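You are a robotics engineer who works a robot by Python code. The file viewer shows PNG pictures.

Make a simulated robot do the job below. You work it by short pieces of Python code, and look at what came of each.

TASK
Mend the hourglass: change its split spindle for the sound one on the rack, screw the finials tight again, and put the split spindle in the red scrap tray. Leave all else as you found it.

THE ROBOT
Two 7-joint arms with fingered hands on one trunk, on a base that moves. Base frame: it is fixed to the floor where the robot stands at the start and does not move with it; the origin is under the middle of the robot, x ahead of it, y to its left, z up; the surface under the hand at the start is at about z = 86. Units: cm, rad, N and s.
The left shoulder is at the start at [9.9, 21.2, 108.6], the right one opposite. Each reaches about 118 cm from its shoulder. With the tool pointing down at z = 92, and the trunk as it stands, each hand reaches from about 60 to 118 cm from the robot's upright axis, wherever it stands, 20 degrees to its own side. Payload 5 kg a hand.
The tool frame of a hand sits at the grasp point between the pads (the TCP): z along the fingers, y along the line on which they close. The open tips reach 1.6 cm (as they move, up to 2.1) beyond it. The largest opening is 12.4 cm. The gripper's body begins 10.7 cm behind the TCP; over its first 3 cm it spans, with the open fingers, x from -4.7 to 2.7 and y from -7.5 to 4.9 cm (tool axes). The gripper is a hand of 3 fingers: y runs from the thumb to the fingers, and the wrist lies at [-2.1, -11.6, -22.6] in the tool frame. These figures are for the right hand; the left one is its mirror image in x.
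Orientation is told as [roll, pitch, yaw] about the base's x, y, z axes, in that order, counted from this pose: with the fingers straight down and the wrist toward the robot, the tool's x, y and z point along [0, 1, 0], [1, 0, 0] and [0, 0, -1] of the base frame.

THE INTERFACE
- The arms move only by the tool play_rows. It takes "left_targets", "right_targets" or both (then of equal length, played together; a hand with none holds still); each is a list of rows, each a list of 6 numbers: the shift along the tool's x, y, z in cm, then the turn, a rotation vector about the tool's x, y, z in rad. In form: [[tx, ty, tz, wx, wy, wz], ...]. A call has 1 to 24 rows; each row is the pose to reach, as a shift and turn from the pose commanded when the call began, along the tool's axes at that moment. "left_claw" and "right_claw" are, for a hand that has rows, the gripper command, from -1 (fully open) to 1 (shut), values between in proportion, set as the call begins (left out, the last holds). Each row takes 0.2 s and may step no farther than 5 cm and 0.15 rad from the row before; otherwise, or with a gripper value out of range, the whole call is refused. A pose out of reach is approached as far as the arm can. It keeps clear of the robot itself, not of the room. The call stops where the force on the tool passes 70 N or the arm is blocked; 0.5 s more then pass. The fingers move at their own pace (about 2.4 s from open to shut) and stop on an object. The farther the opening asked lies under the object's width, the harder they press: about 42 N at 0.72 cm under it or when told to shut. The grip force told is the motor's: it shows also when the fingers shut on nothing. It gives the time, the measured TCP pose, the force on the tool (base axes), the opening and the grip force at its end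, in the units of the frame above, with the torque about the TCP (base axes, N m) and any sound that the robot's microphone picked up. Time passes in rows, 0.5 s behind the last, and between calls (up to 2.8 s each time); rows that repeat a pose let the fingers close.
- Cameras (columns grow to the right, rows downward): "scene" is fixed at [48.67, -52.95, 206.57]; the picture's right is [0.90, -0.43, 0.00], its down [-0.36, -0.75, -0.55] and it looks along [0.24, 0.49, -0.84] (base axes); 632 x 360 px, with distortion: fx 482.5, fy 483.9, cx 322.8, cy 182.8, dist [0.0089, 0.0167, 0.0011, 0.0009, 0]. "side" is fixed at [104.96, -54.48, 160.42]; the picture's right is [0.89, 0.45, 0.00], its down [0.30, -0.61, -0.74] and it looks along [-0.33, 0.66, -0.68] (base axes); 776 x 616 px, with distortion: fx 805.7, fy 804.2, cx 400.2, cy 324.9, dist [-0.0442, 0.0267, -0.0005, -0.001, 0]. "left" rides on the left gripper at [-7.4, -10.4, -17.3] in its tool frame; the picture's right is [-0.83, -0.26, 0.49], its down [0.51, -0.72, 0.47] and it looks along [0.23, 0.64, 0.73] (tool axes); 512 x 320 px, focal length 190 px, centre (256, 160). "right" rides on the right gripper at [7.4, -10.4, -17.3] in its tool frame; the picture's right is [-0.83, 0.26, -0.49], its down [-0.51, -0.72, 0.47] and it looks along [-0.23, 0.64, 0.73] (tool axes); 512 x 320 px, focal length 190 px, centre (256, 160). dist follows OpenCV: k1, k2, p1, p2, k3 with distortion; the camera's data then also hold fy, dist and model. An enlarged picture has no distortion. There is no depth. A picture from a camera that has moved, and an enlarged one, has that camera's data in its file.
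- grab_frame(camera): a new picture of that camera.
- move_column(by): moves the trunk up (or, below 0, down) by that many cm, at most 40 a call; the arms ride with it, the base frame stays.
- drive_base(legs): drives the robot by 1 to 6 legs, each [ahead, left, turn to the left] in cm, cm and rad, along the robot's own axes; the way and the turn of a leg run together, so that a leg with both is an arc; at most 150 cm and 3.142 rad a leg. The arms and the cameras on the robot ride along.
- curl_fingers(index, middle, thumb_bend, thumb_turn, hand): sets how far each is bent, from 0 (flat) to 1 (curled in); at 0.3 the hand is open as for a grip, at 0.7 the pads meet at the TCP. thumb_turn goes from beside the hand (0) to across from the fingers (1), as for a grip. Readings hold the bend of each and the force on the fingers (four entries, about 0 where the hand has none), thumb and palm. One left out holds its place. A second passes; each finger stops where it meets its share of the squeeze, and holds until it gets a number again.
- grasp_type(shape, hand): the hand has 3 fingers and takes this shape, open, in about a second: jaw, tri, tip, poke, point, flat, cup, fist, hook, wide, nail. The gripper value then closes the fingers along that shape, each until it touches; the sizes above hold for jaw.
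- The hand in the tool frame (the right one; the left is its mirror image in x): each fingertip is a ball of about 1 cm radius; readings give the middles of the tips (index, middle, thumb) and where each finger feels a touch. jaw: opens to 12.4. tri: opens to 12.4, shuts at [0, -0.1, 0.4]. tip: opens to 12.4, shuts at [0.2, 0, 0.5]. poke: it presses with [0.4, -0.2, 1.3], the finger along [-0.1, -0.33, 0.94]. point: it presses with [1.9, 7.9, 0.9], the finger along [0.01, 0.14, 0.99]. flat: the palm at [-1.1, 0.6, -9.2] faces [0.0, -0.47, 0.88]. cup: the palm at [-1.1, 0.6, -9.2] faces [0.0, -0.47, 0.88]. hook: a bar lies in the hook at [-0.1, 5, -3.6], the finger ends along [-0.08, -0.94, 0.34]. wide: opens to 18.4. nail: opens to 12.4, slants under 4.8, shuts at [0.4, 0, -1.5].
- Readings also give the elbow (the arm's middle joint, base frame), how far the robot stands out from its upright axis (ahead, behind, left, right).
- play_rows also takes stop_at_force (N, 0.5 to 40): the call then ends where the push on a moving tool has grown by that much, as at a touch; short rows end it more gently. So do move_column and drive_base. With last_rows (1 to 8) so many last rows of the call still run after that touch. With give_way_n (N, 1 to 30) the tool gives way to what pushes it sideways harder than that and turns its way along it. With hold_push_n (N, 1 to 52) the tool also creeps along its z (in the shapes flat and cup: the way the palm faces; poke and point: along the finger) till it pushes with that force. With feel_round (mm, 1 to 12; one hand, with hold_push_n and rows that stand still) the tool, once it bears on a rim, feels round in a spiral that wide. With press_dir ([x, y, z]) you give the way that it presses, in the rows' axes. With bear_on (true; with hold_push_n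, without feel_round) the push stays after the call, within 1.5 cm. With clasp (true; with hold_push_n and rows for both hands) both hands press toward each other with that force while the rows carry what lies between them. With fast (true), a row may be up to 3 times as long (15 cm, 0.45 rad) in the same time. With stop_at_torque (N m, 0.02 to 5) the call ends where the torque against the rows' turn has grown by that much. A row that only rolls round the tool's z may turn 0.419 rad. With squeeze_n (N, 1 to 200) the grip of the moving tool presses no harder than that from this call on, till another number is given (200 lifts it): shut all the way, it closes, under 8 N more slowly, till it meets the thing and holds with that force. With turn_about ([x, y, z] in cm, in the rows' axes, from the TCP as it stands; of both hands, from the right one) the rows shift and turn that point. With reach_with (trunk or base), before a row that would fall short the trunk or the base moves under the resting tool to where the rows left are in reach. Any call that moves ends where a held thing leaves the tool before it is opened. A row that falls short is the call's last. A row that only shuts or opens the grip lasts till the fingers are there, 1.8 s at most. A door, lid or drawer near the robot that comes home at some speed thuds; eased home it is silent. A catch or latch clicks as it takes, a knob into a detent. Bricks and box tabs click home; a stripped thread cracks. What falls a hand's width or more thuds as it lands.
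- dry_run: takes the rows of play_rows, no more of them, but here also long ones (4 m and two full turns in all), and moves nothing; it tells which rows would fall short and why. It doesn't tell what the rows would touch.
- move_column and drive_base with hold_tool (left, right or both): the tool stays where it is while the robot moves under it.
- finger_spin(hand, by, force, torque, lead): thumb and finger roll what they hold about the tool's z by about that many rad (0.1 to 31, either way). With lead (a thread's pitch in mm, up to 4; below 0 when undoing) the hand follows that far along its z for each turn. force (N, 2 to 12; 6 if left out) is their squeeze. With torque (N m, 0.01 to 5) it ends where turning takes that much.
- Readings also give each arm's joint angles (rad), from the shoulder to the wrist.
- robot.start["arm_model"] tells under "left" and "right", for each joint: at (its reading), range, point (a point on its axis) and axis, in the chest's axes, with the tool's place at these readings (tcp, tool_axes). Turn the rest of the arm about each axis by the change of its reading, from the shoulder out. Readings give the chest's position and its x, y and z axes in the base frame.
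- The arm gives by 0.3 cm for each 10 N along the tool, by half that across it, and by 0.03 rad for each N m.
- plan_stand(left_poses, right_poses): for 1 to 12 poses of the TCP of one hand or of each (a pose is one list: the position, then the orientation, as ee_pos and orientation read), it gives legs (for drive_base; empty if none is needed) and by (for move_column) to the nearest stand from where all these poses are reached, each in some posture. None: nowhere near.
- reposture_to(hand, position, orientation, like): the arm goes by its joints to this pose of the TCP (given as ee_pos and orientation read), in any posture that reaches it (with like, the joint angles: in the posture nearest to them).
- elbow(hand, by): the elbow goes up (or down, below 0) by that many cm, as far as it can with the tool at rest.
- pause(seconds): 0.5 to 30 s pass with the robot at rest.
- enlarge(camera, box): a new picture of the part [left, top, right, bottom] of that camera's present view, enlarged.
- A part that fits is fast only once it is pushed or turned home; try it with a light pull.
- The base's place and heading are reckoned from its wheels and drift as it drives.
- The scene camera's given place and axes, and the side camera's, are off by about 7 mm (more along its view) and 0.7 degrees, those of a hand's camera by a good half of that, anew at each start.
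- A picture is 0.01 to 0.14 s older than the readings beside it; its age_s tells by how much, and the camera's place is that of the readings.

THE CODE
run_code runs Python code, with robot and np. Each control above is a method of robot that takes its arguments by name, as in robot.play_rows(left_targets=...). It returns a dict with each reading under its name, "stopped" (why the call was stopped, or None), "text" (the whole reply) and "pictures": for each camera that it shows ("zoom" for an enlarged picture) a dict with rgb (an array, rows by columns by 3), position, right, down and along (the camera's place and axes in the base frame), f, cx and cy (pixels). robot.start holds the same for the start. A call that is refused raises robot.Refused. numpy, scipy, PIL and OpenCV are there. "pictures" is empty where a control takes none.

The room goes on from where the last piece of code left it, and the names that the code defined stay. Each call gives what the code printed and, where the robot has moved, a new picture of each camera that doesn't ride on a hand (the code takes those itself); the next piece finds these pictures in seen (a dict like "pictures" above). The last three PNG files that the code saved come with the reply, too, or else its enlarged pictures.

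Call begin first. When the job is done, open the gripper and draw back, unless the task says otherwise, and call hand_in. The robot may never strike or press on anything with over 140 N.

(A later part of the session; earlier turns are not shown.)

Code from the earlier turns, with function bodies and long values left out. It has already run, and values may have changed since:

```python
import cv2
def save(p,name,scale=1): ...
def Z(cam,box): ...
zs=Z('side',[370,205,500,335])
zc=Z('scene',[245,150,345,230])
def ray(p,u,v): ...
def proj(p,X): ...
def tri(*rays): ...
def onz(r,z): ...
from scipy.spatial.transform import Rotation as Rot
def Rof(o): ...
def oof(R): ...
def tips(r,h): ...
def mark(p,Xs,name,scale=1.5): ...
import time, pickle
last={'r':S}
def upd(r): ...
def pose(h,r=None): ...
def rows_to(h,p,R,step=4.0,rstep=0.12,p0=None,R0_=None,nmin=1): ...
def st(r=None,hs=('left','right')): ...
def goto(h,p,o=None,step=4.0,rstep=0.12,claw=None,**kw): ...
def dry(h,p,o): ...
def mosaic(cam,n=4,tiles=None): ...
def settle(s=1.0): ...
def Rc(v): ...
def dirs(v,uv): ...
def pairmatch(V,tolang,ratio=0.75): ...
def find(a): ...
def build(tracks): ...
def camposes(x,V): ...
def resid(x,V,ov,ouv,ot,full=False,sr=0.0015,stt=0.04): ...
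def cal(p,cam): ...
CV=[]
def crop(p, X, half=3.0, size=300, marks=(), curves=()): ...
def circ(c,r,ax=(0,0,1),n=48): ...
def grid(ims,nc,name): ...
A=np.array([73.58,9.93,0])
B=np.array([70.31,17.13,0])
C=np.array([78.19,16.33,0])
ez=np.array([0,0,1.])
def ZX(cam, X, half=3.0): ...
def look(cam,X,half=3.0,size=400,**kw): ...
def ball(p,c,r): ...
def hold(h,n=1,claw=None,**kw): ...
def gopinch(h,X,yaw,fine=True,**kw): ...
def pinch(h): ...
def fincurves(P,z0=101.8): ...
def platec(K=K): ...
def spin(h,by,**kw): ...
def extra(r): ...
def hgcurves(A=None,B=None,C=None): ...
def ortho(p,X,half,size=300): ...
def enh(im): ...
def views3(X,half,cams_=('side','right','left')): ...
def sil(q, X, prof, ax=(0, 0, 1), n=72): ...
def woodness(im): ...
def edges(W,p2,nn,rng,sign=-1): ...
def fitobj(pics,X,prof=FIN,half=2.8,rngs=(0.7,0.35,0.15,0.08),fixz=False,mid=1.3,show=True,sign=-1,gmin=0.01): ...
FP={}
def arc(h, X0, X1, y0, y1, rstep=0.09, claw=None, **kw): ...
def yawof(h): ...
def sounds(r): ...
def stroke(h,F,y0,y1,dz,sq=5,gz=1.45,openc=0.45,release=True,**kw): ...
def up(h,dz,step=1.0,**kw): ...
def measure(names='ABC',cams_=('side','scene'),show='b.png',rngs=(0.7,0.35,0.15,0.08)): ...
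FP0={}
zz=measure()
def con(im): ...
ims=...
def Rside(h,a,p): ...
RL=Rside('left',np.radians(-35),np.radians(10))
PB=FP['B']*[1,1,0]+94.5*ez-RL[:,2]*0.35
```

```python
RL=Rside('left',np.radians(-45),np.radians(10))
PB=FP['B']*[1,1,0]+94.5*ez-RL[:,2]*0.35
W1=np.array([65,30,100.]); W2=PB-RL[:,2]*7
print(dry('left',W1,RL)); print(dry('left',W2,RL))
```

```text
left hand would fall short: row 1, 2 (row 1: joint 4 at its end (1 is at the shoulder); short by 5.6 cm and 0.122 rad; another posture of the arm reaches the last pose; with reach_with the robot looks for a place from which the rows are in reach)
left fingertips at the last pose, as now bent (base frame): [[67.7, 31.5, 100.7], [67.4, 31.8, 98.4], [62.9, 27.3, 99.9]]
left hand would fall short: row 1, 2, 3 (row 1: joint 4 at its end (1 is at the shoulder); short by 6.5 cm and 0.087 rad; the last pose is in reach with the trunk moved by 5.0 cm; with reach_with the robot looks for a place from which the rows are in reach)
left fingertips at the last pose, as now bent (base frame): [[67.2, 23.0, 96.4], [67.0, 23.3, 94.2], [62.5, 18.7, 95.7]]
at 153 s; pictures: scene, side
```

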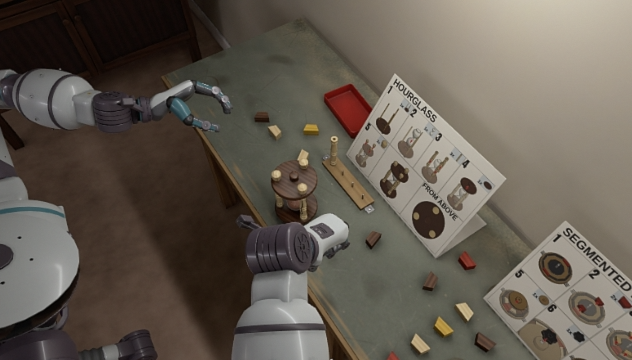

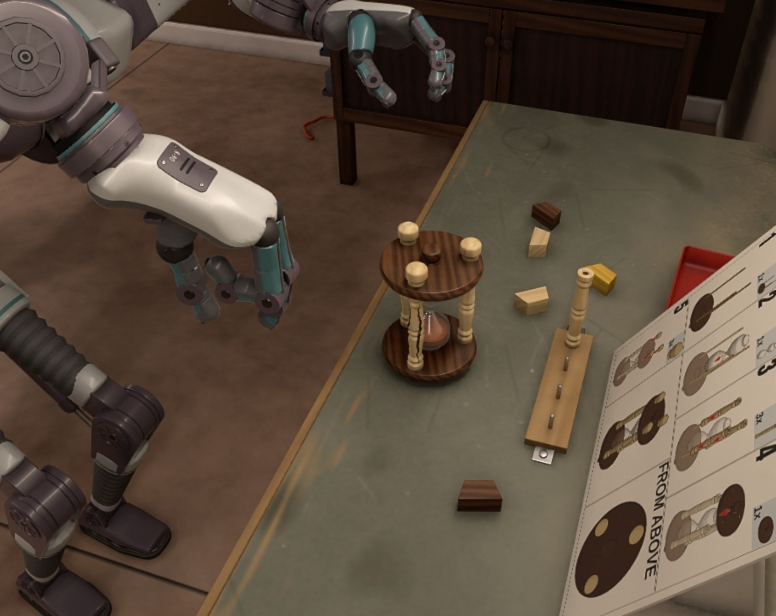

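```python
p,R=pose('left'); d=R.T@np.array([15,0,0.])
print(robot.dry_run(left_targets=[list(map(float,np.r_[d,0,0,0]))])['text']); print(tips(last['r'],'left')+[15,0,0])
r=upd(robot.move_column(by=8)); print(r['text'])
```

```text
every row is in reach
left fingertips at the last pose, as now bent (base frame): [[79.7, 34.1, 113.5], [79.3, 35.0, 111.5], [74.7, 30.3, 112.0]]
[[ 79.57  34.39 113.64]
 [ 79.23  35.24 111.57]
 [ 74.66  30.56 112.04]]
clock: 154.4
left_ee_pos: [61.96, 32.72, 120.44]
left_orientation: [-1.14, -0.145, 0.733]
left_wrist_force: [0.3, 0.1, -0.8]
left_ft_torque: [-0.02, -0.03, -0.01]
left_gripper_width: 4.25
left_finger_force: 0.2
left_shape: jaw
left_bend: [0.56, 0.56, 0.57, 1.0]
left_finger forces: [0.0, 0.0, 0.0, 0.1, 0.1, 0.1]
left_fingertips: [[-0.81, 3.11, 0.45], [1.45, 3.12, 0.54], [-0.01, -3.27, 0.31]]
left_joint angles: [1.45, 1.778, -0.674, 2.485, 0.686, -0.712, 2.403]
left_elbow: [4.69, 68.37, 123.84]
right_ee_pos: [68.07, -14.13, 121.6]
right_orientation: [-0.002, 0.004, 0.298]
right_wrist_force: [-0.5, -0.1, -0.4]
right_ft_torque: [0.04, 0.0, -0.01]
right_gripper_width: 3.08
right_finger_force: 0.0
right_shape: tip
right_bend: [0.58, 0.93, 0.61, 1.0]
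right_finger forces: [0.0, 0.0, 0.1, 0.0, 0.1, 0.0]
right_fingertips: [[0.04, 2.69, 0.46], [-1.18, -0.44, -5.71], [-0.07, -2.82, 0.43]]
right_joint angles: [2.206, 0.827, -1.023, 1.984, -1.765, 1.674, -2.347]
right_elbow: [42.72, -54.06, 120.95]
trunk travel left (down, up): [-36.5, 19.8]
robot x, y, heading: [0.25, -0.13, -0.001]
stands out: [74.0, 28.2, 77.3, 63.5]
chest position: [6.82, 0.01, 117.91]
chest axes: [[0.8482, -0.0001, -0.5298], [0.0001, 1.0, -0.0001], [0.5298, 0.0, 0.8482]]
at 154 s; pictures: scene, side
```

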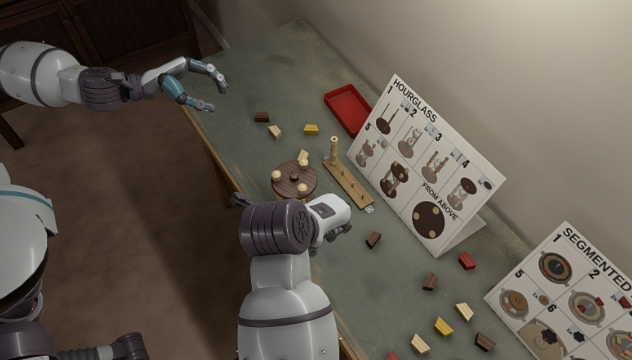

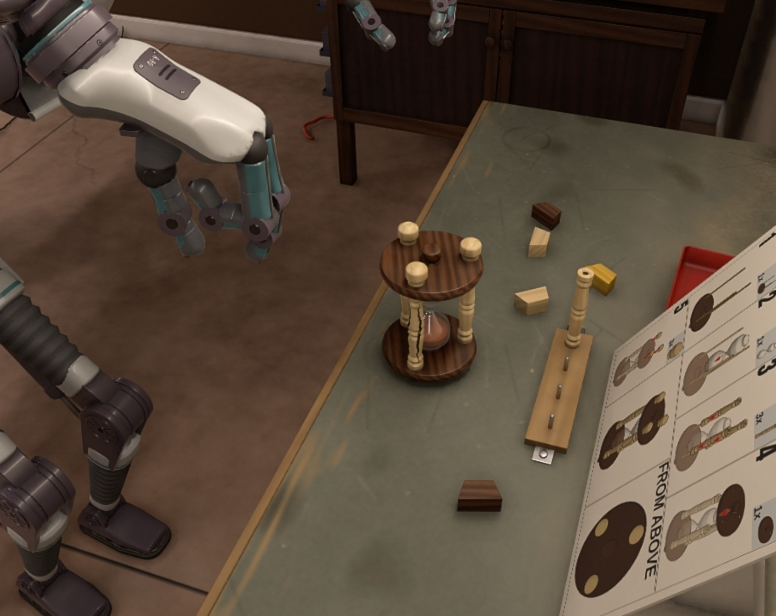

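```python
def drypath(h,wps):
    a,Ra=pose(h); rows=[]
    for p,R in wps:
        R=Rof(R) if np.ndim(R)==1 else R
        rows.append(list(map(float,np.r_[Ra.T@(np.array(p)-a),Rot.from_matrix(Ra.T@R).as_rotvec()])))
    return robot.dry_run(**{h+'_targets':rows})['text'].split('\n')[0]
wps=[([72,34,114],RL),([69,29,100],RL),(W2,RL),(PB,RL)]
t=drypath('left',wps); print(t)
if 'every row' in t:
    for p,R in wps[:2]: goto('left',p,R,step=3); st(hs=['left']); print(last['r']['left_elbow'],last['r']['left_joint angles'])
    goto('left',W2,RL,step=2,stop_at_force=8); settle(); st(hs=['left']); print(last['r']['left_elbow'],last['r']['left_joint angles'])
    grid([look(c,PB,10,600,marks=[PB]) for c in ('scene','left')],2,'a.png')
```

```text
every row is in reach
left p [72.08, 33.85, 114.18] o [-1.396, 0.001, 0.781] F [0.2, 0.1, 0.1] T [-0.02, 0.0, 0.0] w 4.25 gf 0.1 ff [0.1, 0.0, 0.0, 0.0, 0.1, 0.0]
[13.16, 68.92, 116.34] [1.395, 1.545, -0.86, 2.293, 0.209, -0.62, 2.845]
left p [69.05, 29.07, 100.04] o [-1.398, 0.001, 0.785] F [-0.7, 0.1, -0.1] T [0.01, -0.01, 0.03] w 4.25 gf 0.0 ff [0.0, 0.0, 0.1, 0.0, 0.1, 0.0]
[12.81, 67.38, 104.99] [0.649, 1.332, -0.391, 2.34, -0.204, -0.705, 2.932]
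left p [64.59, 21.67, 95.75] o [-1.398, -0.003, 0.791] F [0.4, 0.6, -0.7] T [0.0, -0.03, -0.01] w 4.25 gf 0.0 ff [0.1, 0.1, 0.0, 0.0, 0.0, 0.1]
[10.07, 60.85, 90.55] [0.492, 1.004, -0.307, 2.445, -0.239, -0.824, 2.602]
at 165 s; pictures: scene, side, a.png
```

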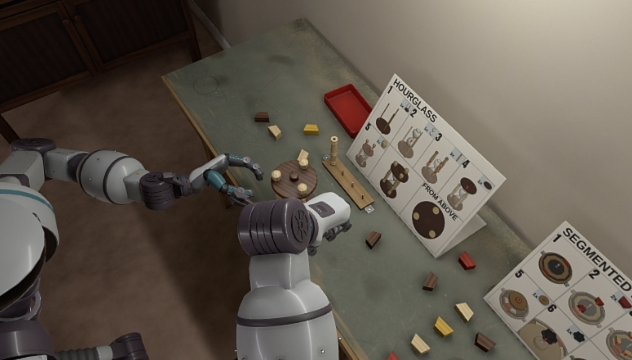

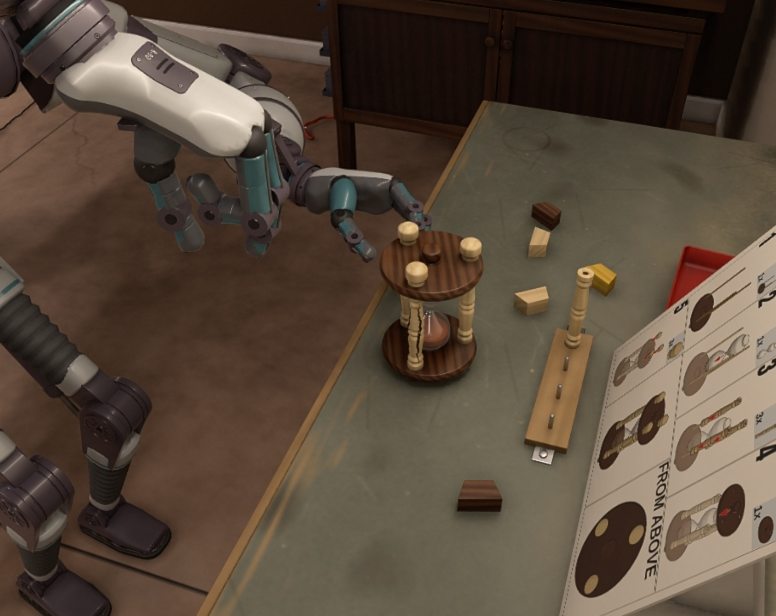

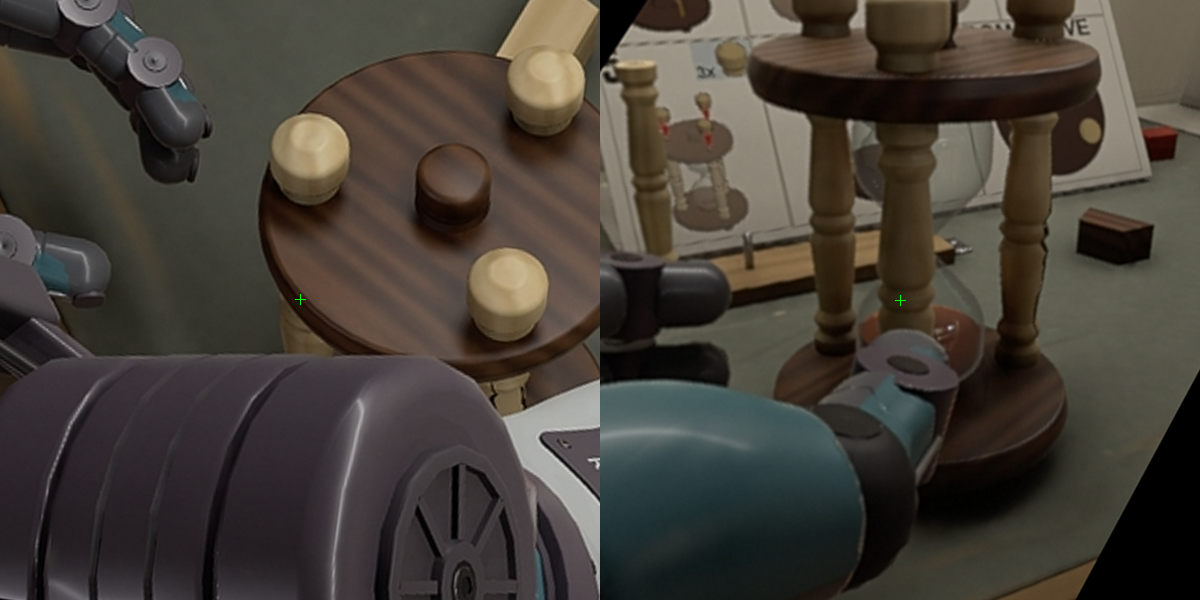

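```python
def fine(h,p,R,tol=0.08,n=3):
    for i in range(n):
        settle(0.5); a,Ra=pose(h)
        if np.linalg.norm(a-p)<tol and Rot.from_matrix(Ra.T@R).magnitude()<0.006: return
        goto(h,p,R)
    settle(0.5)
PBg=PB+RL[:,1]*0.08
goto('left',PBg,RL,step=1.0,stop_at_force=3); fine('left',PBg,RL); st(hs=['left']); print(PBg)
r=hold('left',8,1.0,squeeze_n=7); r=settle(1.5); st(hs=['left']); print(r['left_fingertips'],r.get('left_touch'),r['left_mean force'])
zz=measure('AC',('side','left'),rngs=(0.3,0.15,0.08))
grid([look(c,PB,10,600,marks=[PB]) for c in ('scene','left')],2,'a.png')
```

```text
left p [69.32, 16.63, 94.49] o [-1.396, -0.003, 0.783] F [-0.3, 0.6, 0.9] T [0.01, 0.0, 0.0] w 4.25 gf 0.0 ff [0.0, 0.0, 0.1, 0.0, 0.0, 0.1]
[69.51 16.66 94.56]
left p [69.35, 16.64, 94.49] o [-1.396, -0.003, 0.783] F [0.7, 0.6, -0.2] T [0.01, -0.02, -0.01] w 1.4 gf 7.2 ff [4.3, 3.4, 0.0, 0.1, 6.6, 0.0]
[[-0.78, 1.47, 0.48], [1.56, 1.59, 0.48], [0.01, -1.88, 0.4]] [[-0.81, 0.75, 0.36], [1.54, 0.79, 0.54], [-0.01, -1.13, 0.41]] [1.27, 0.71, 0.08]
A [ 74.1    9.57 102.03] 0.013
C [ 77.64  16.68 101.94] 0.011
K [ 73.81  14.2  101.94] ang [np.float64(-86.5), np.float64(152.4), np.float64(32.9)]
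at 176 s; pictures: scene, side, b.png, a.png
```

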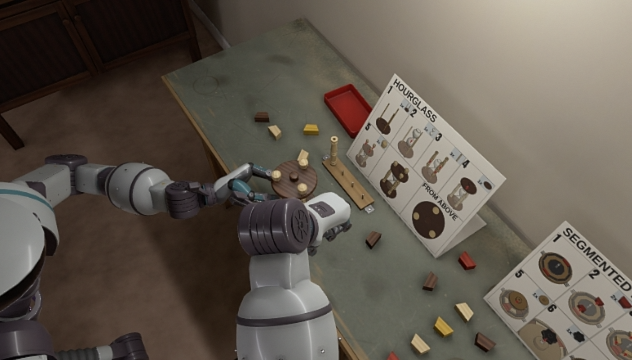

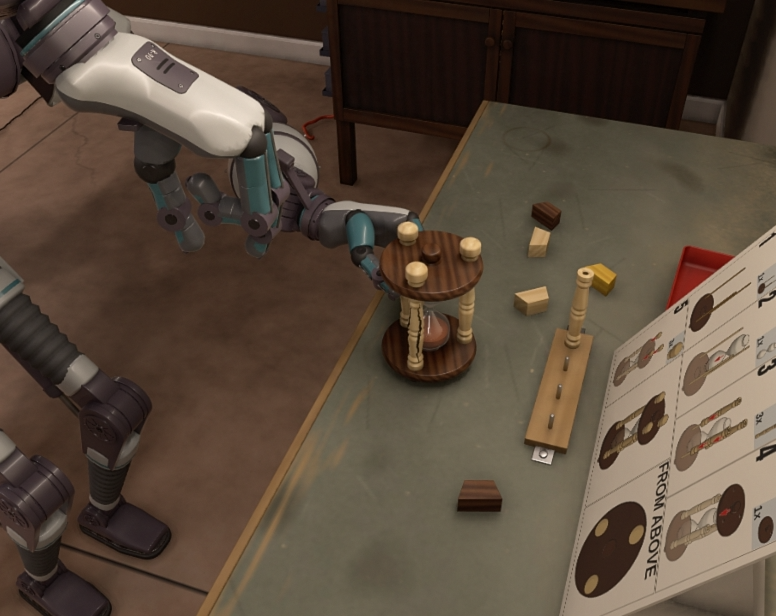

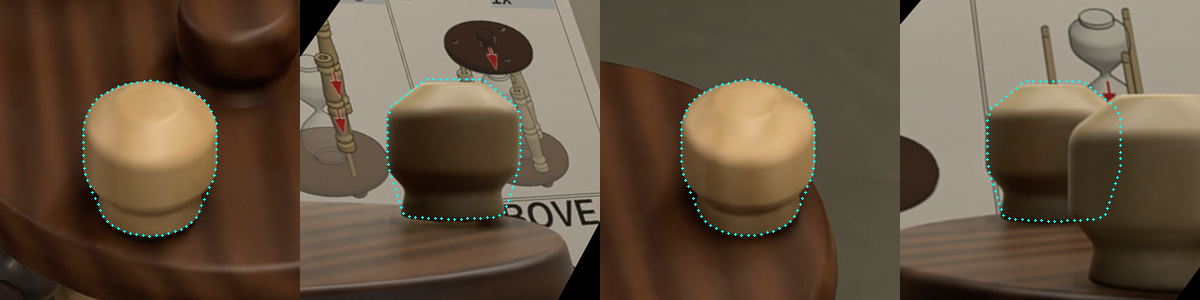

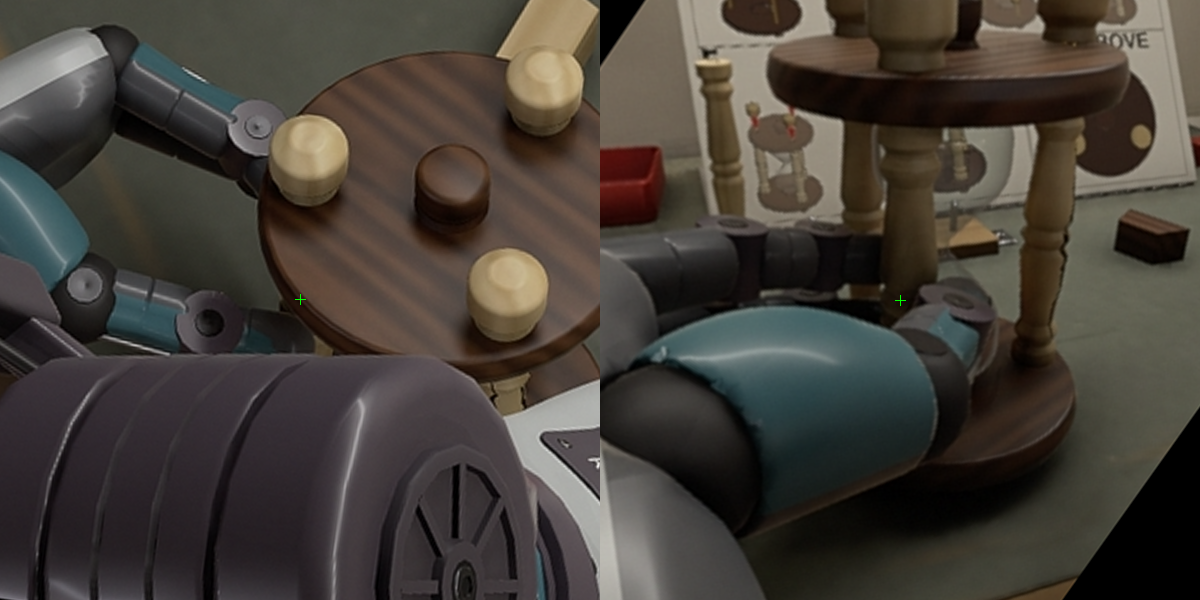

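```python
FP['A']=np.array([74.05,9.64,101.93]); FP['C']=np.array([77.63,16.72,101.87])
gopinch('right',FP['A']+8*ez,0.1,step=2.5,fine=False); gopinch('right',FP['A']+1.5*ez,0.1,step=0.8,stop_at_force=4); st(); print(last['r'].get('left_mean force'))
def gapview(n,name='a.png',cams_=('side','left')):
    zz=[ZX(c,FP[n]+1.3*ez,2.8) for c in cams_]
    X,e,ims=fitobj(zz,FP[n],rngs=(0.3,0.15,0.08)); print(n,X,round(e,3))
    return X,ims
X,i0=gapview('A')
t=time.time(); r=spin('right',-2.2,force=6); print(time.time()-t); st(hs=['left'])
X,i1=gapview('A')
grid(i0+i1,4,'a.png')
```

```text
left p [69.33, 16.61, 94.48] o [-1.396, -0.003, 0.783] F [0.2, -0.5, 0.2] T [0.05, 0.04, -0.01] w 1.39 gf 6.4 ff [4.6, 3.2, 0.0, 0.0, 7.9, 0.0]
right p [74.05, 9.5, 103.82] o [0.003, -0.005, 0.103] F [0.0, 0.3, -0.4] T [0.0, 0.01, 0.02] w 3.08 gf 0.0 ff [0.0, 0.0, 0.0, 0.1, 0.0, 0.1]
[-0.24, -0.32, 0.02]
A [ 74.14   9.53 102.06] 0.018
['fingers rolled: -2.164', 'strokes: 5'] 198.8
right p [74.04, 9.51, 103.85] o [0.003, -0.005, 0.103] F [-0.3, -0.4, 0.4] T [0.04, 0.03, 0.01] w 2.56 gf 0.0 ff [0.2, 0.0, 0.1, 0.0, 0.1, 0.0]
[[0.23, 2.49, 0.47], [-1.18, -0.58, -5.91], [-0.06, -2.56, 0.26]]
38.097676515579224
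left p [69.33, 16.64, 94.5] o [-1.396, -0.003, 0.783] F [0.6, 1.7, 0.5] T [0.02, 0.0, -0.02] w 1.26 gf 6.5 ff [3.8, 3.2, 0.0, 0.0, 7.0, 0.0]
A [ 74.12   9.54 102.1 ] 0.015
at 199 s; pictures: scene, side, a.png
```

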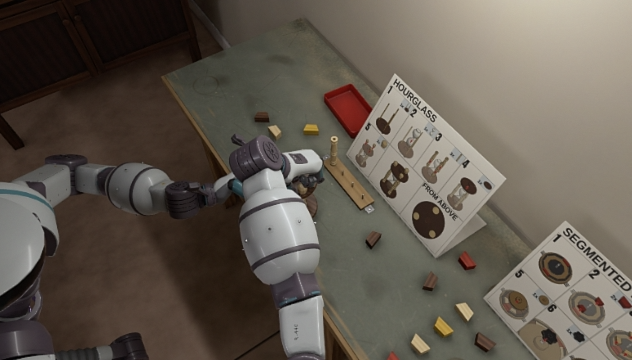

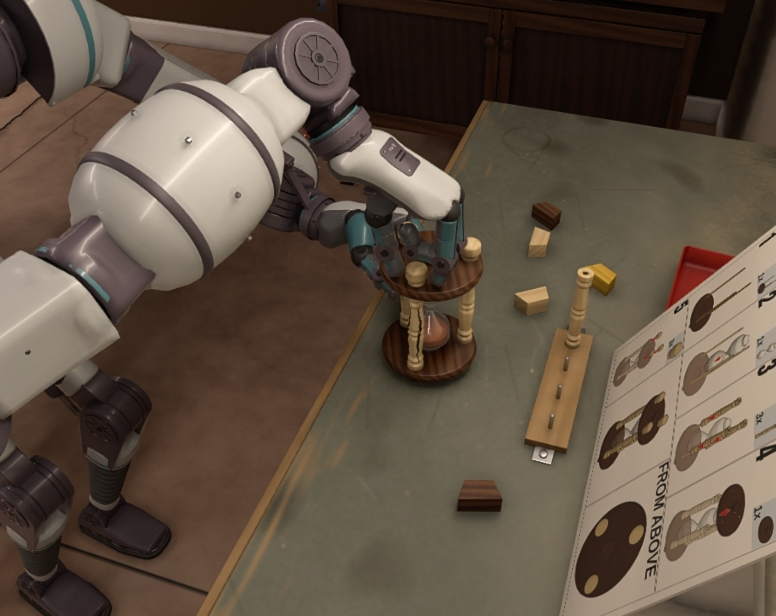

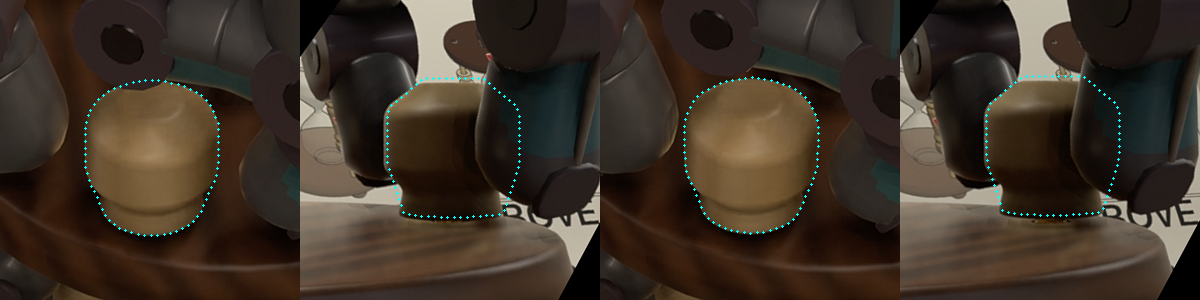

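```python
def gv(n):
    X,ims=gapview(n)
    z=look('left',FP[n]+0.6*ez,1.6,300); return X,[ims[0],z['im']]
ims=[]
for k in range(2):
    r=spin('right',-3.5,force=6)
    X,i=gv('A'); ims+=i
grid(ims,4,'a.png')
```

```text
['fingers rolled: -3.491', 'strokes: 7'] 215.5
right p [74.04, 9.51, 103.85] o [0.003, -0.005, 0.103] F [-0.8, -0.6, -0.8] T [-0.02, -0.01, -0.02] w 2.73 gf 0.1 ff [0.1, 0.0, 0.0, 0.0, 0.0, 0.0]
[[0.23, 2.49, 0.47], [-1.19, -0.34, -5.84], [-0.13, -2.62, 0.38]]
A [ 74.1    9.53 102.18] 0.018
['fingers rolled: -3.473', 'strokes: 7'] 232.1
right p [74.04, 9.51, 103.85] o [0.003, -0.005, 0.103] F [0.1, 0.7, 0.1] T [0.0, -0.01, -0.02] w 2.51 gf 0.1 ff [0.0, 0.1, 0.1, 0.0, 0.1, 0.0]
[[0.27, 2.4, 0.68], [-1.27, -0.37, -5.92], [-0.22, -2.5, 0.33]]
A [ 74.03   9.61 102.15] 0.018
at 232 s; pictures: scene, side, a.png
```

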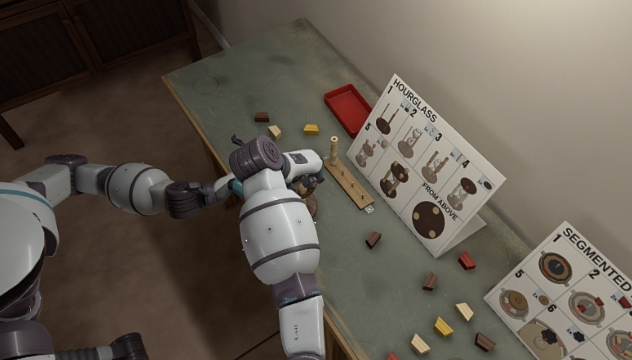

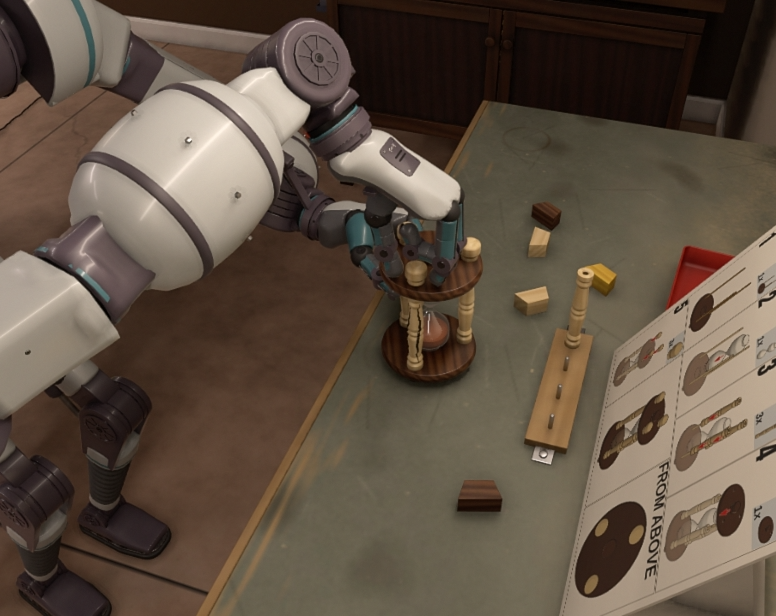

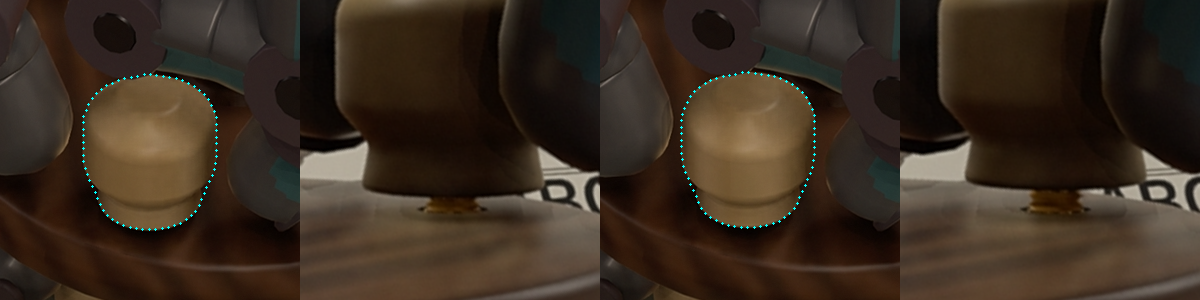

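```python
def rel(h,d,n=1,still=0,claw=None,**kw):
    R=pose(h)[1]; v=R.T@np.array(d,float)
    rows=[list(map(float,np.r_[v*(i+1)/n,0,0,0])) for i in range(n)]; rows+=[rows[-1]]*still
    a={h+'_targets':rows}
    if claw is not None: a[h+'_claw']=float(claw)
    r=upd(robot.play_rows(**a,**kw))
    if r['stopped']: print('STOPPED:',r['stopped'])
    sounds(r)
    return r
def mf(h,s=1.0):
    r=settle(s); return np.array(r[h+'_mean force'])
def pulltest(n,h='right',cam='left',dz=0.2):
    hold(h,5,1.0,squeeze_n=5); f0=mf(h); i0=look(cam,FP[n]+0.6*ez,1.6,300)['im']; p0=pose(h)[0]
    rel(h,[0,0,dz],2,2); f1=mf(h); i1=look(cam,FP[n]+0.6*ez,1.6,300)['im']
    print('pull',f0,f1,'dz',pose(h)[0]-p0,'w',last['r'][h+'_gripper_width'])
    return [i0,i1],f1-f0
ims,df=pulltest('A'); st()
grid(ims,2,'a.png')
```

```text
pull [ 0.   -0.45  0.09] [ 0.16  0.65 -2.35] dz [0.09 0.18 0.15] w 1.89
left p [69.35, 16.62, 94.48] o [-1.396, -0.003, 0.783] F [0.9, 0.0, 0.1] T [0.02, -0.04, 0.01] w 1.42 gf 6.9 ff [4.4, 3.1, 0.0, 0.0, 7.3, 0.0]
right p [74.15, 9.69, 103.96] o [0.003, -0.006, 0.102] F [-0.2, 1.4, -1.5] T [0.02, 0.01, -0.01] w 1.89 gf 5.0 ff [4.9, 0.1, 0.0, 0.0, 4.8, 0.0]
at 237 s; pictures: scene, side, a.png
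```

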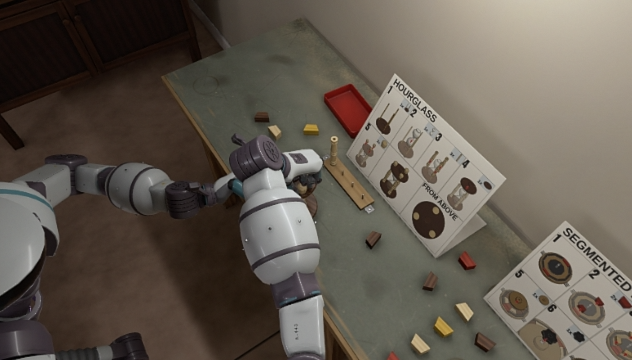

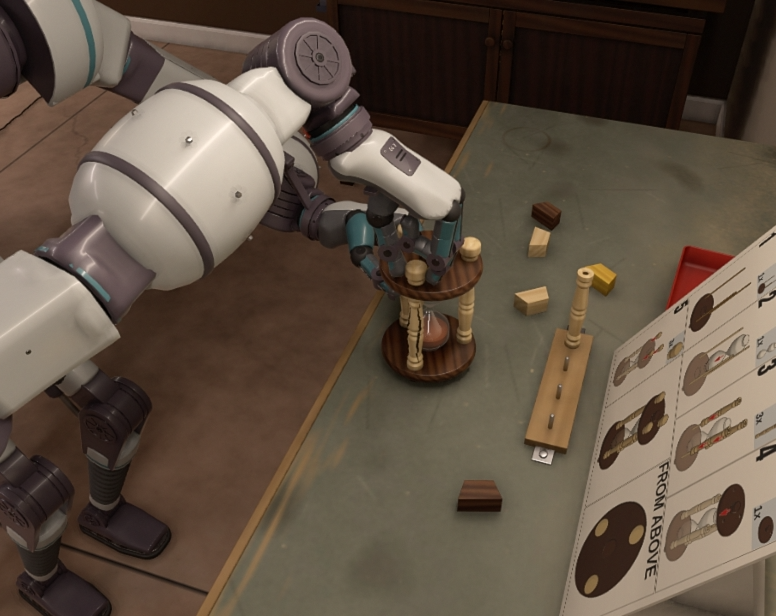

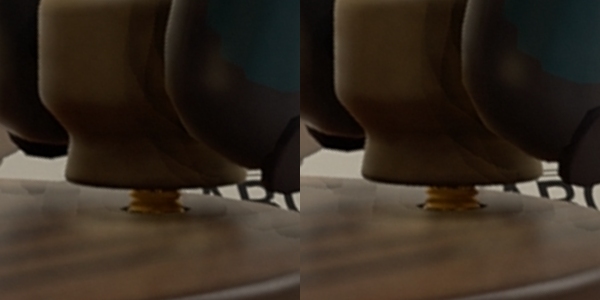

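```python
def undo(n,h='right',cam='left',kmax=4,by=-3.1,force=6):
    ims=[]; free=False
    for k in range(kmax):
        r=spin(h,by,force=force)
        i,df=pulltest(n,h,cam); ims+=i
        if df[2]>-0.7: free=True; break
        rel(h,[0,0,-0.2+0.1*abs(by)/6.28],1,1)
    grid(ims,4,'a.png'); print('free',free); return free
rel('right',[0,-0.05,-0.05],1,1)
undo('A')
```

```text
['fingers rolled: -3.054', 'strokes: 6'] 249.9
right p [73.95, 9.55, 103.96] o [0.002, -0.005, 0.103] F [0.0, 0.2, 0.8] T [0.0, 0.01, 0.02] w 2.96 gf 0.0 ff [0.1, 0.0, 0.0, 0.0, 0.1, 0.0]
[[0.26, 2.37, 0.47], [-1.26, -0.45, -5.98], [-0.05, -2.63, 0.34]]
pull [ 0.12  0.05 -0.05] [-0.08  1.09 -3.31] dz [0.11 0.01 0.25] w 1.82
['fingers rolled: -3.054', 'strokes: 5'] 265.7
right p [74.0, 9.43, 104.1] o [0.002, -0.007, 0.102] F [1.1, 0.1, 0.4] T [0.0, 0.0, -0.03] w 2.69 gf 0.1 ff [0.1, 0.1, 0.0, 0.0, 0.1, 0.0]
[[0.46, 2.37, 0.53], [-1.36, -0.36, -5.9], [-0.33, -2.55, 0.41]]
pull [0.34 0.18 0.12] [ 0.16  0.03 -0.11] dz [0.08 0.06 0.18] w 1.61
free True
at 270 s; pictures: scene, side, a.png
```

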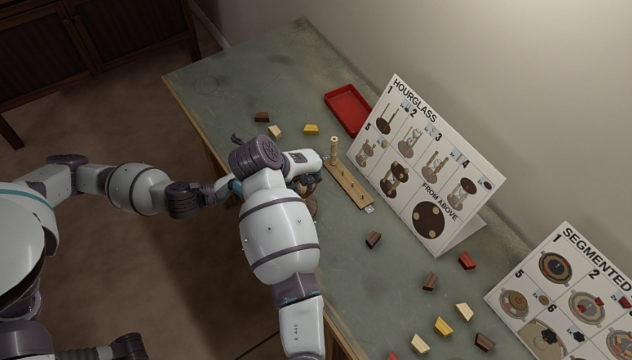

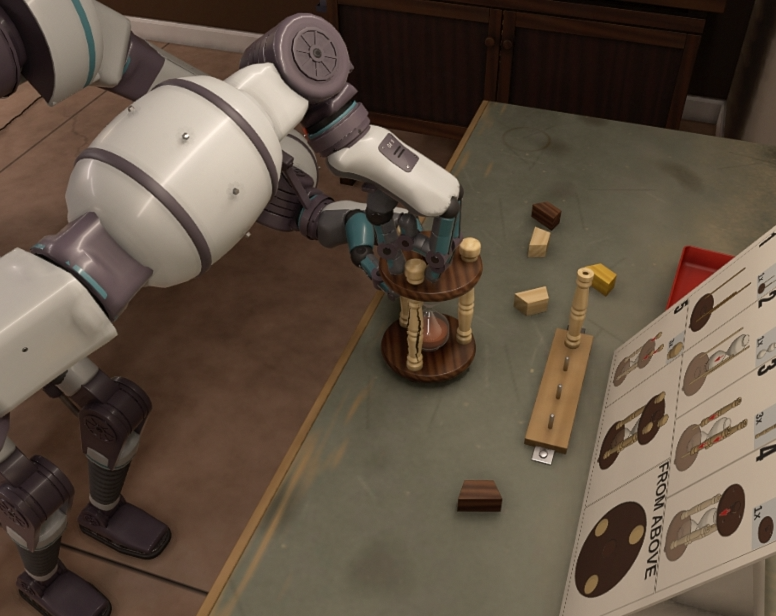

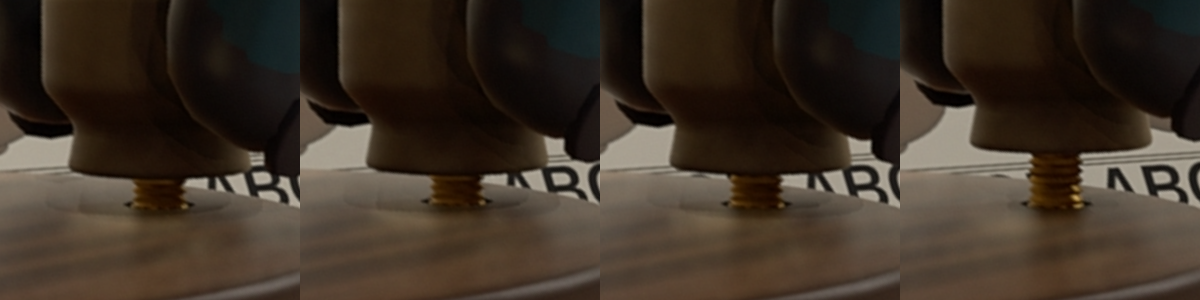

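```python
rel('right',[0,0,2.0],5,1); settle(0.5); st()
p,R=pose('right')
G=pinch('right')-1.5*ez
X,e,ims=fitobj([ZX(c,G+1.3*ez,2.8) for c in ('side','left','right')],G,rngs=(0.5,0.3,0.15,0.08)); print(X,e,'in tool',R.T@(X-p))
ims+=[look(c,FP['A']+0.6*ez,1.6,300)['im'] for c in ('side','left','right')]
grid(ims,3,'a.png')
im=ortho(CV[17],[85,10,86.05],45,900).copy()
for xx in range(50,130,10):
    v=int(450-(xx-85)*10); cv2.line(im,(0,v),(900,v),(0,255,255),1); cv2.putText(im,str(xx),(2,v-2),0,0.5,(0,255,255))
for yy in range(-30,60,10):
    u=int(450-(yy-10)*10); cv2.line(im,(u,0),(u,900),(0,255,255),1); cv2.putText(im,str(yy),(u+2,890),0,0.5,(0,255,255))
save(im,'b.png')
```

```text
left p [69.33, 16.62, 94.5] o [-1.387, 0.0, 0.79] F [-0.2, 0.4, -0.5] T [0.02, -0.01, -0.02] w 1.19 gf 7.1 ff [3.9, 3.2, 0.0, 0.0, 7.0, 0.0]
right p [73.99, 9.47, 106.27] o [0.003, -0.007, 0.101] F [0.0, 0.1, -0.4] T [0.04, -0.01, 0.03] w 1.64 gf 5.0 ff [6.4, 0.1, 0.0, 0.1, 6.4, 0.0]
[ 74.03   9.51 104.35] 0.02591350537423609 in tool [0.03 0.03 1.92]
at 272 s; pictures: scene, side, a.png, b.png
```

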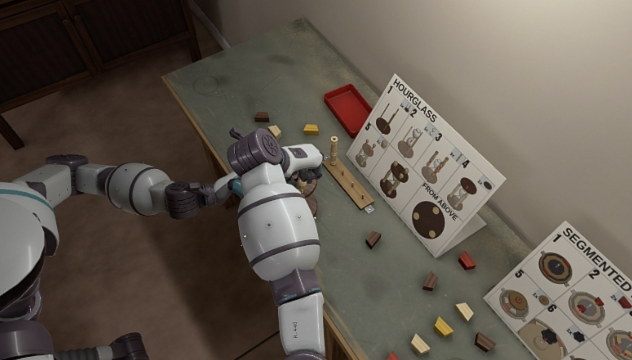

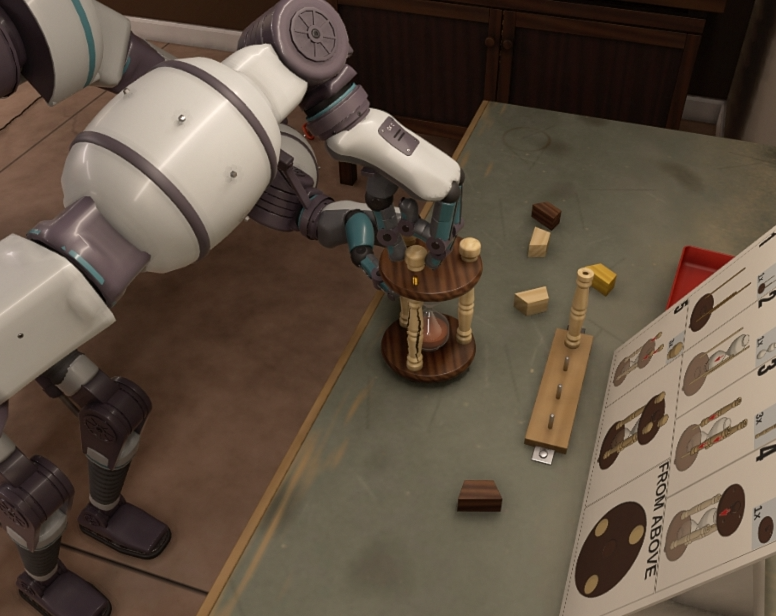

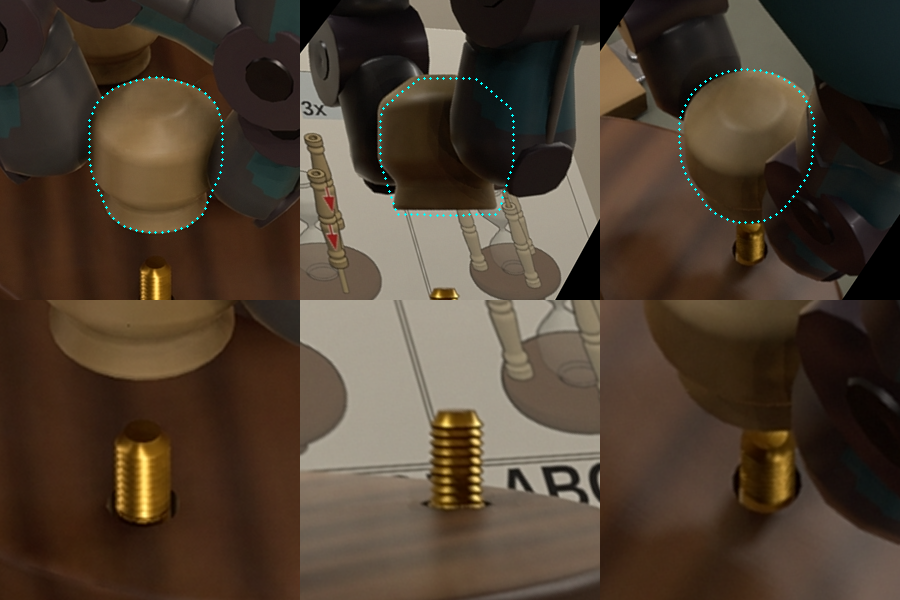

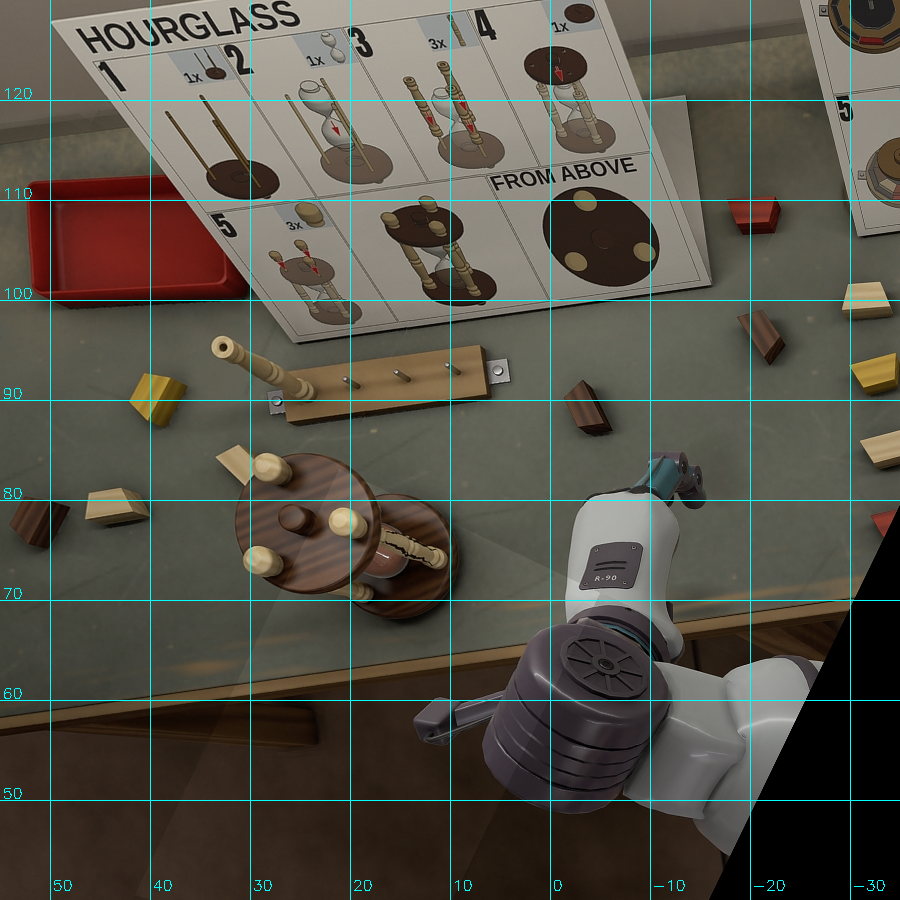

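```python
ZT=86.05
SLOT={'A':np.array([82,-18,ZT]),'B':np.array([82,-22.5,ZT]),'C':np.array([82,-27,ZT])}
def setdown(h,X,yaw,above=0.8,openc=0.45,gz=1.5):
    gopinch(h,X+(gz+8)*ez,yaw,step=3,fine=False); gopinch(h,X+(gz+above)*ez,yaw,step=1.5,fine=False); settle(0.5)
    f0=mf(h,0.5)
    r=rel(h,[0,0,-above-0.4],12,0,stop_at_force=1.5); f=mf(h,0.5); print('touch',pinch(h),f-f0)
    return f-f0
up('right',4)
gopinch('right',[80,-10,108],0.3,step=3,fine=False)
setdown('right',SLOT['A'],0.3); st()
grid([look(c,SLOT['A']+1.3*ez,3,400) for c in ('scene','right')],2,'a.png')
```

```text
STOPPED: stopped in row 7 (right hand): the held thing left the tool; the commanded pose is now the measured one
STOPPED: stopped in row 12 (right hand): the force on the tool changed by as much as was asked; the commanded pose now lies on the row's line, as far along as the tool got
   >> ["stopped in row 12 (right hand): the force on the tool changed by as much as was asked; the commanded pose now lies on the row's line, as far along as the tool got"]
touch [ 81.51 -17.94  87.28] [ 0.25 -0.59  0.4 ]
left p [69.48, 16.63, 94.48] o [-1.387, -0.001, 0.791] F [-0.4, -0.4, 1.0] T [0.03, -0.01, -0.01] w 1.23 gf 6.9 ff [4.5, 3.1, 0.0, 0.0, 7.9, 0.0]
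right p [81.87, -18.0, 87.73] o [-0.002, 0.002, 0.299] F [0.4, 0.0, 0.3] T [-0.01, 0.01, -0.02] w 0.01 gf 5.2 ff [0.0, 0.0, 0.0, 0.0, 0.0, 0.0]
at 283 s; pictures: scene, side, a.png
```

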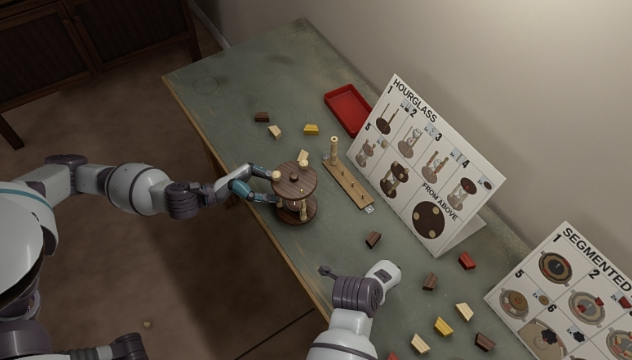

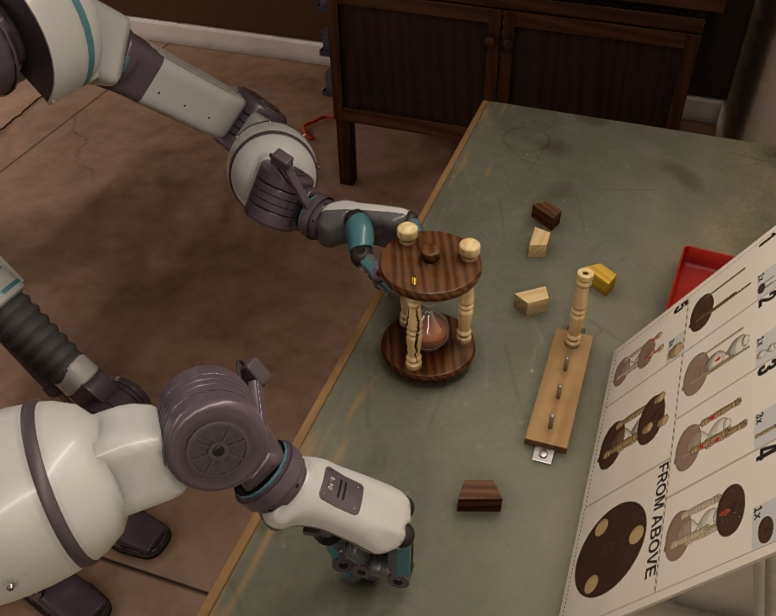

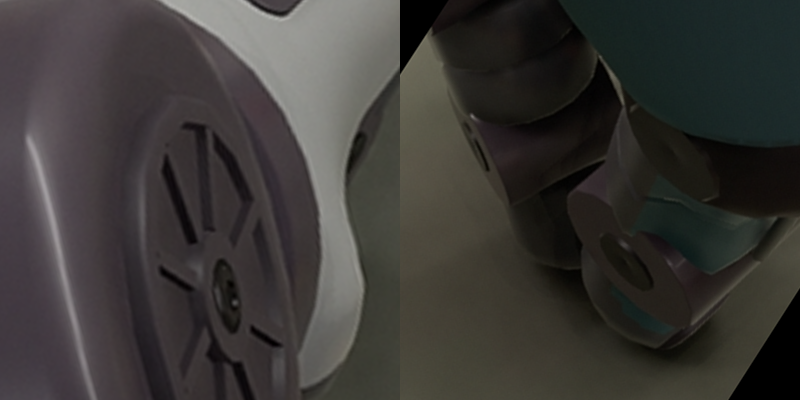

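```python
hold('right',3,0.45); up('right',15,step=3)
z=cal(Z('scene',[95,294,200,354]),'scene'); save(z,'a.png',2)
print(onz(ray(cal(seen['scene'],'scene'),147.5,324.5),1.2))
print(last['r']['text'])
```

```text
[11.09 37.19  1.2 ]
clock: 288.5
left_ee_pos: [69.51, 16.62, 94.47]
left_orientation: [-1.387, -0.001, 0.791]
left_wrist_force: [-1.0, -0.7, 0.2]
left_ft_torque: [0.0, -0.03, -0.04]
left_gripper_width: 1.31
left_finger_force: 6.8
left_shape: jaw
left_bend: [0.66, 0.66, 0.65, 1.0]
left_finger forces: [4.6, 3.2, 0.0, 0.1, 7.7, 0.0]
left_fingertips: [[-0.91, 1.51, 0.46], [1.58, 1.45, 0.53], [-0.02, -1.92, 0.37]]
left_touch: [[-0.87, 0.81, 0.39], [1.58, 0.77, 0.48], [0.06, -1.08, 0.46]]
left_joint angles: [0.696, 0.845, -0.48, 2.342, -0.229, -0.883, 2.484]
left_elbow: [16.49, 56.09, 85.26]
right_ee_pos: [81.84, -18.06, 102.69]
right_orientation: [-0.002, 0.002, 0.299]
right_wrist_force: [-0.2, 0.6, -0.6]
right_ft_torque: [0.0, -0.01, 0.04]
right_gripper_width: 3.55
right_finger_force: 0.1
right_shape: tip
right_bend: [0.58, 0.93, 0.58, 1.0]
right_finger forces: [0.0, 0.0, 0.1, 0.0, 0.0, 0.1]
right_fingertips: [[0.09, 2.66, 0.49], [-1.3, -0.39, -5.72], [-0.01, -2.8, 0.26]]
right_joint angles: [1.953, 0.843, -1.173, 1.778, -1.988, 1.321, -2.545]
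right_elbow: [42.33, -54.64, 113.0]
right joints allow a turn about the tool's z of: [5.76, -0.349]
trunk travel left (down, up): [-36.8, 19.5]
robot x, y, heading: [0.25, -0.13, -0.001]
stands out: [87.7, 28.0, 65.1, 63.9]
chest position: [6.69, -0.09, 118.47]
chest axes: [[0.8517, 0.0, -0.5241], [0.0, 1.0, 0.0], [0.5241, 0.0, 0.8517]]
at 289 s; pictures: scene, side, a.png
```

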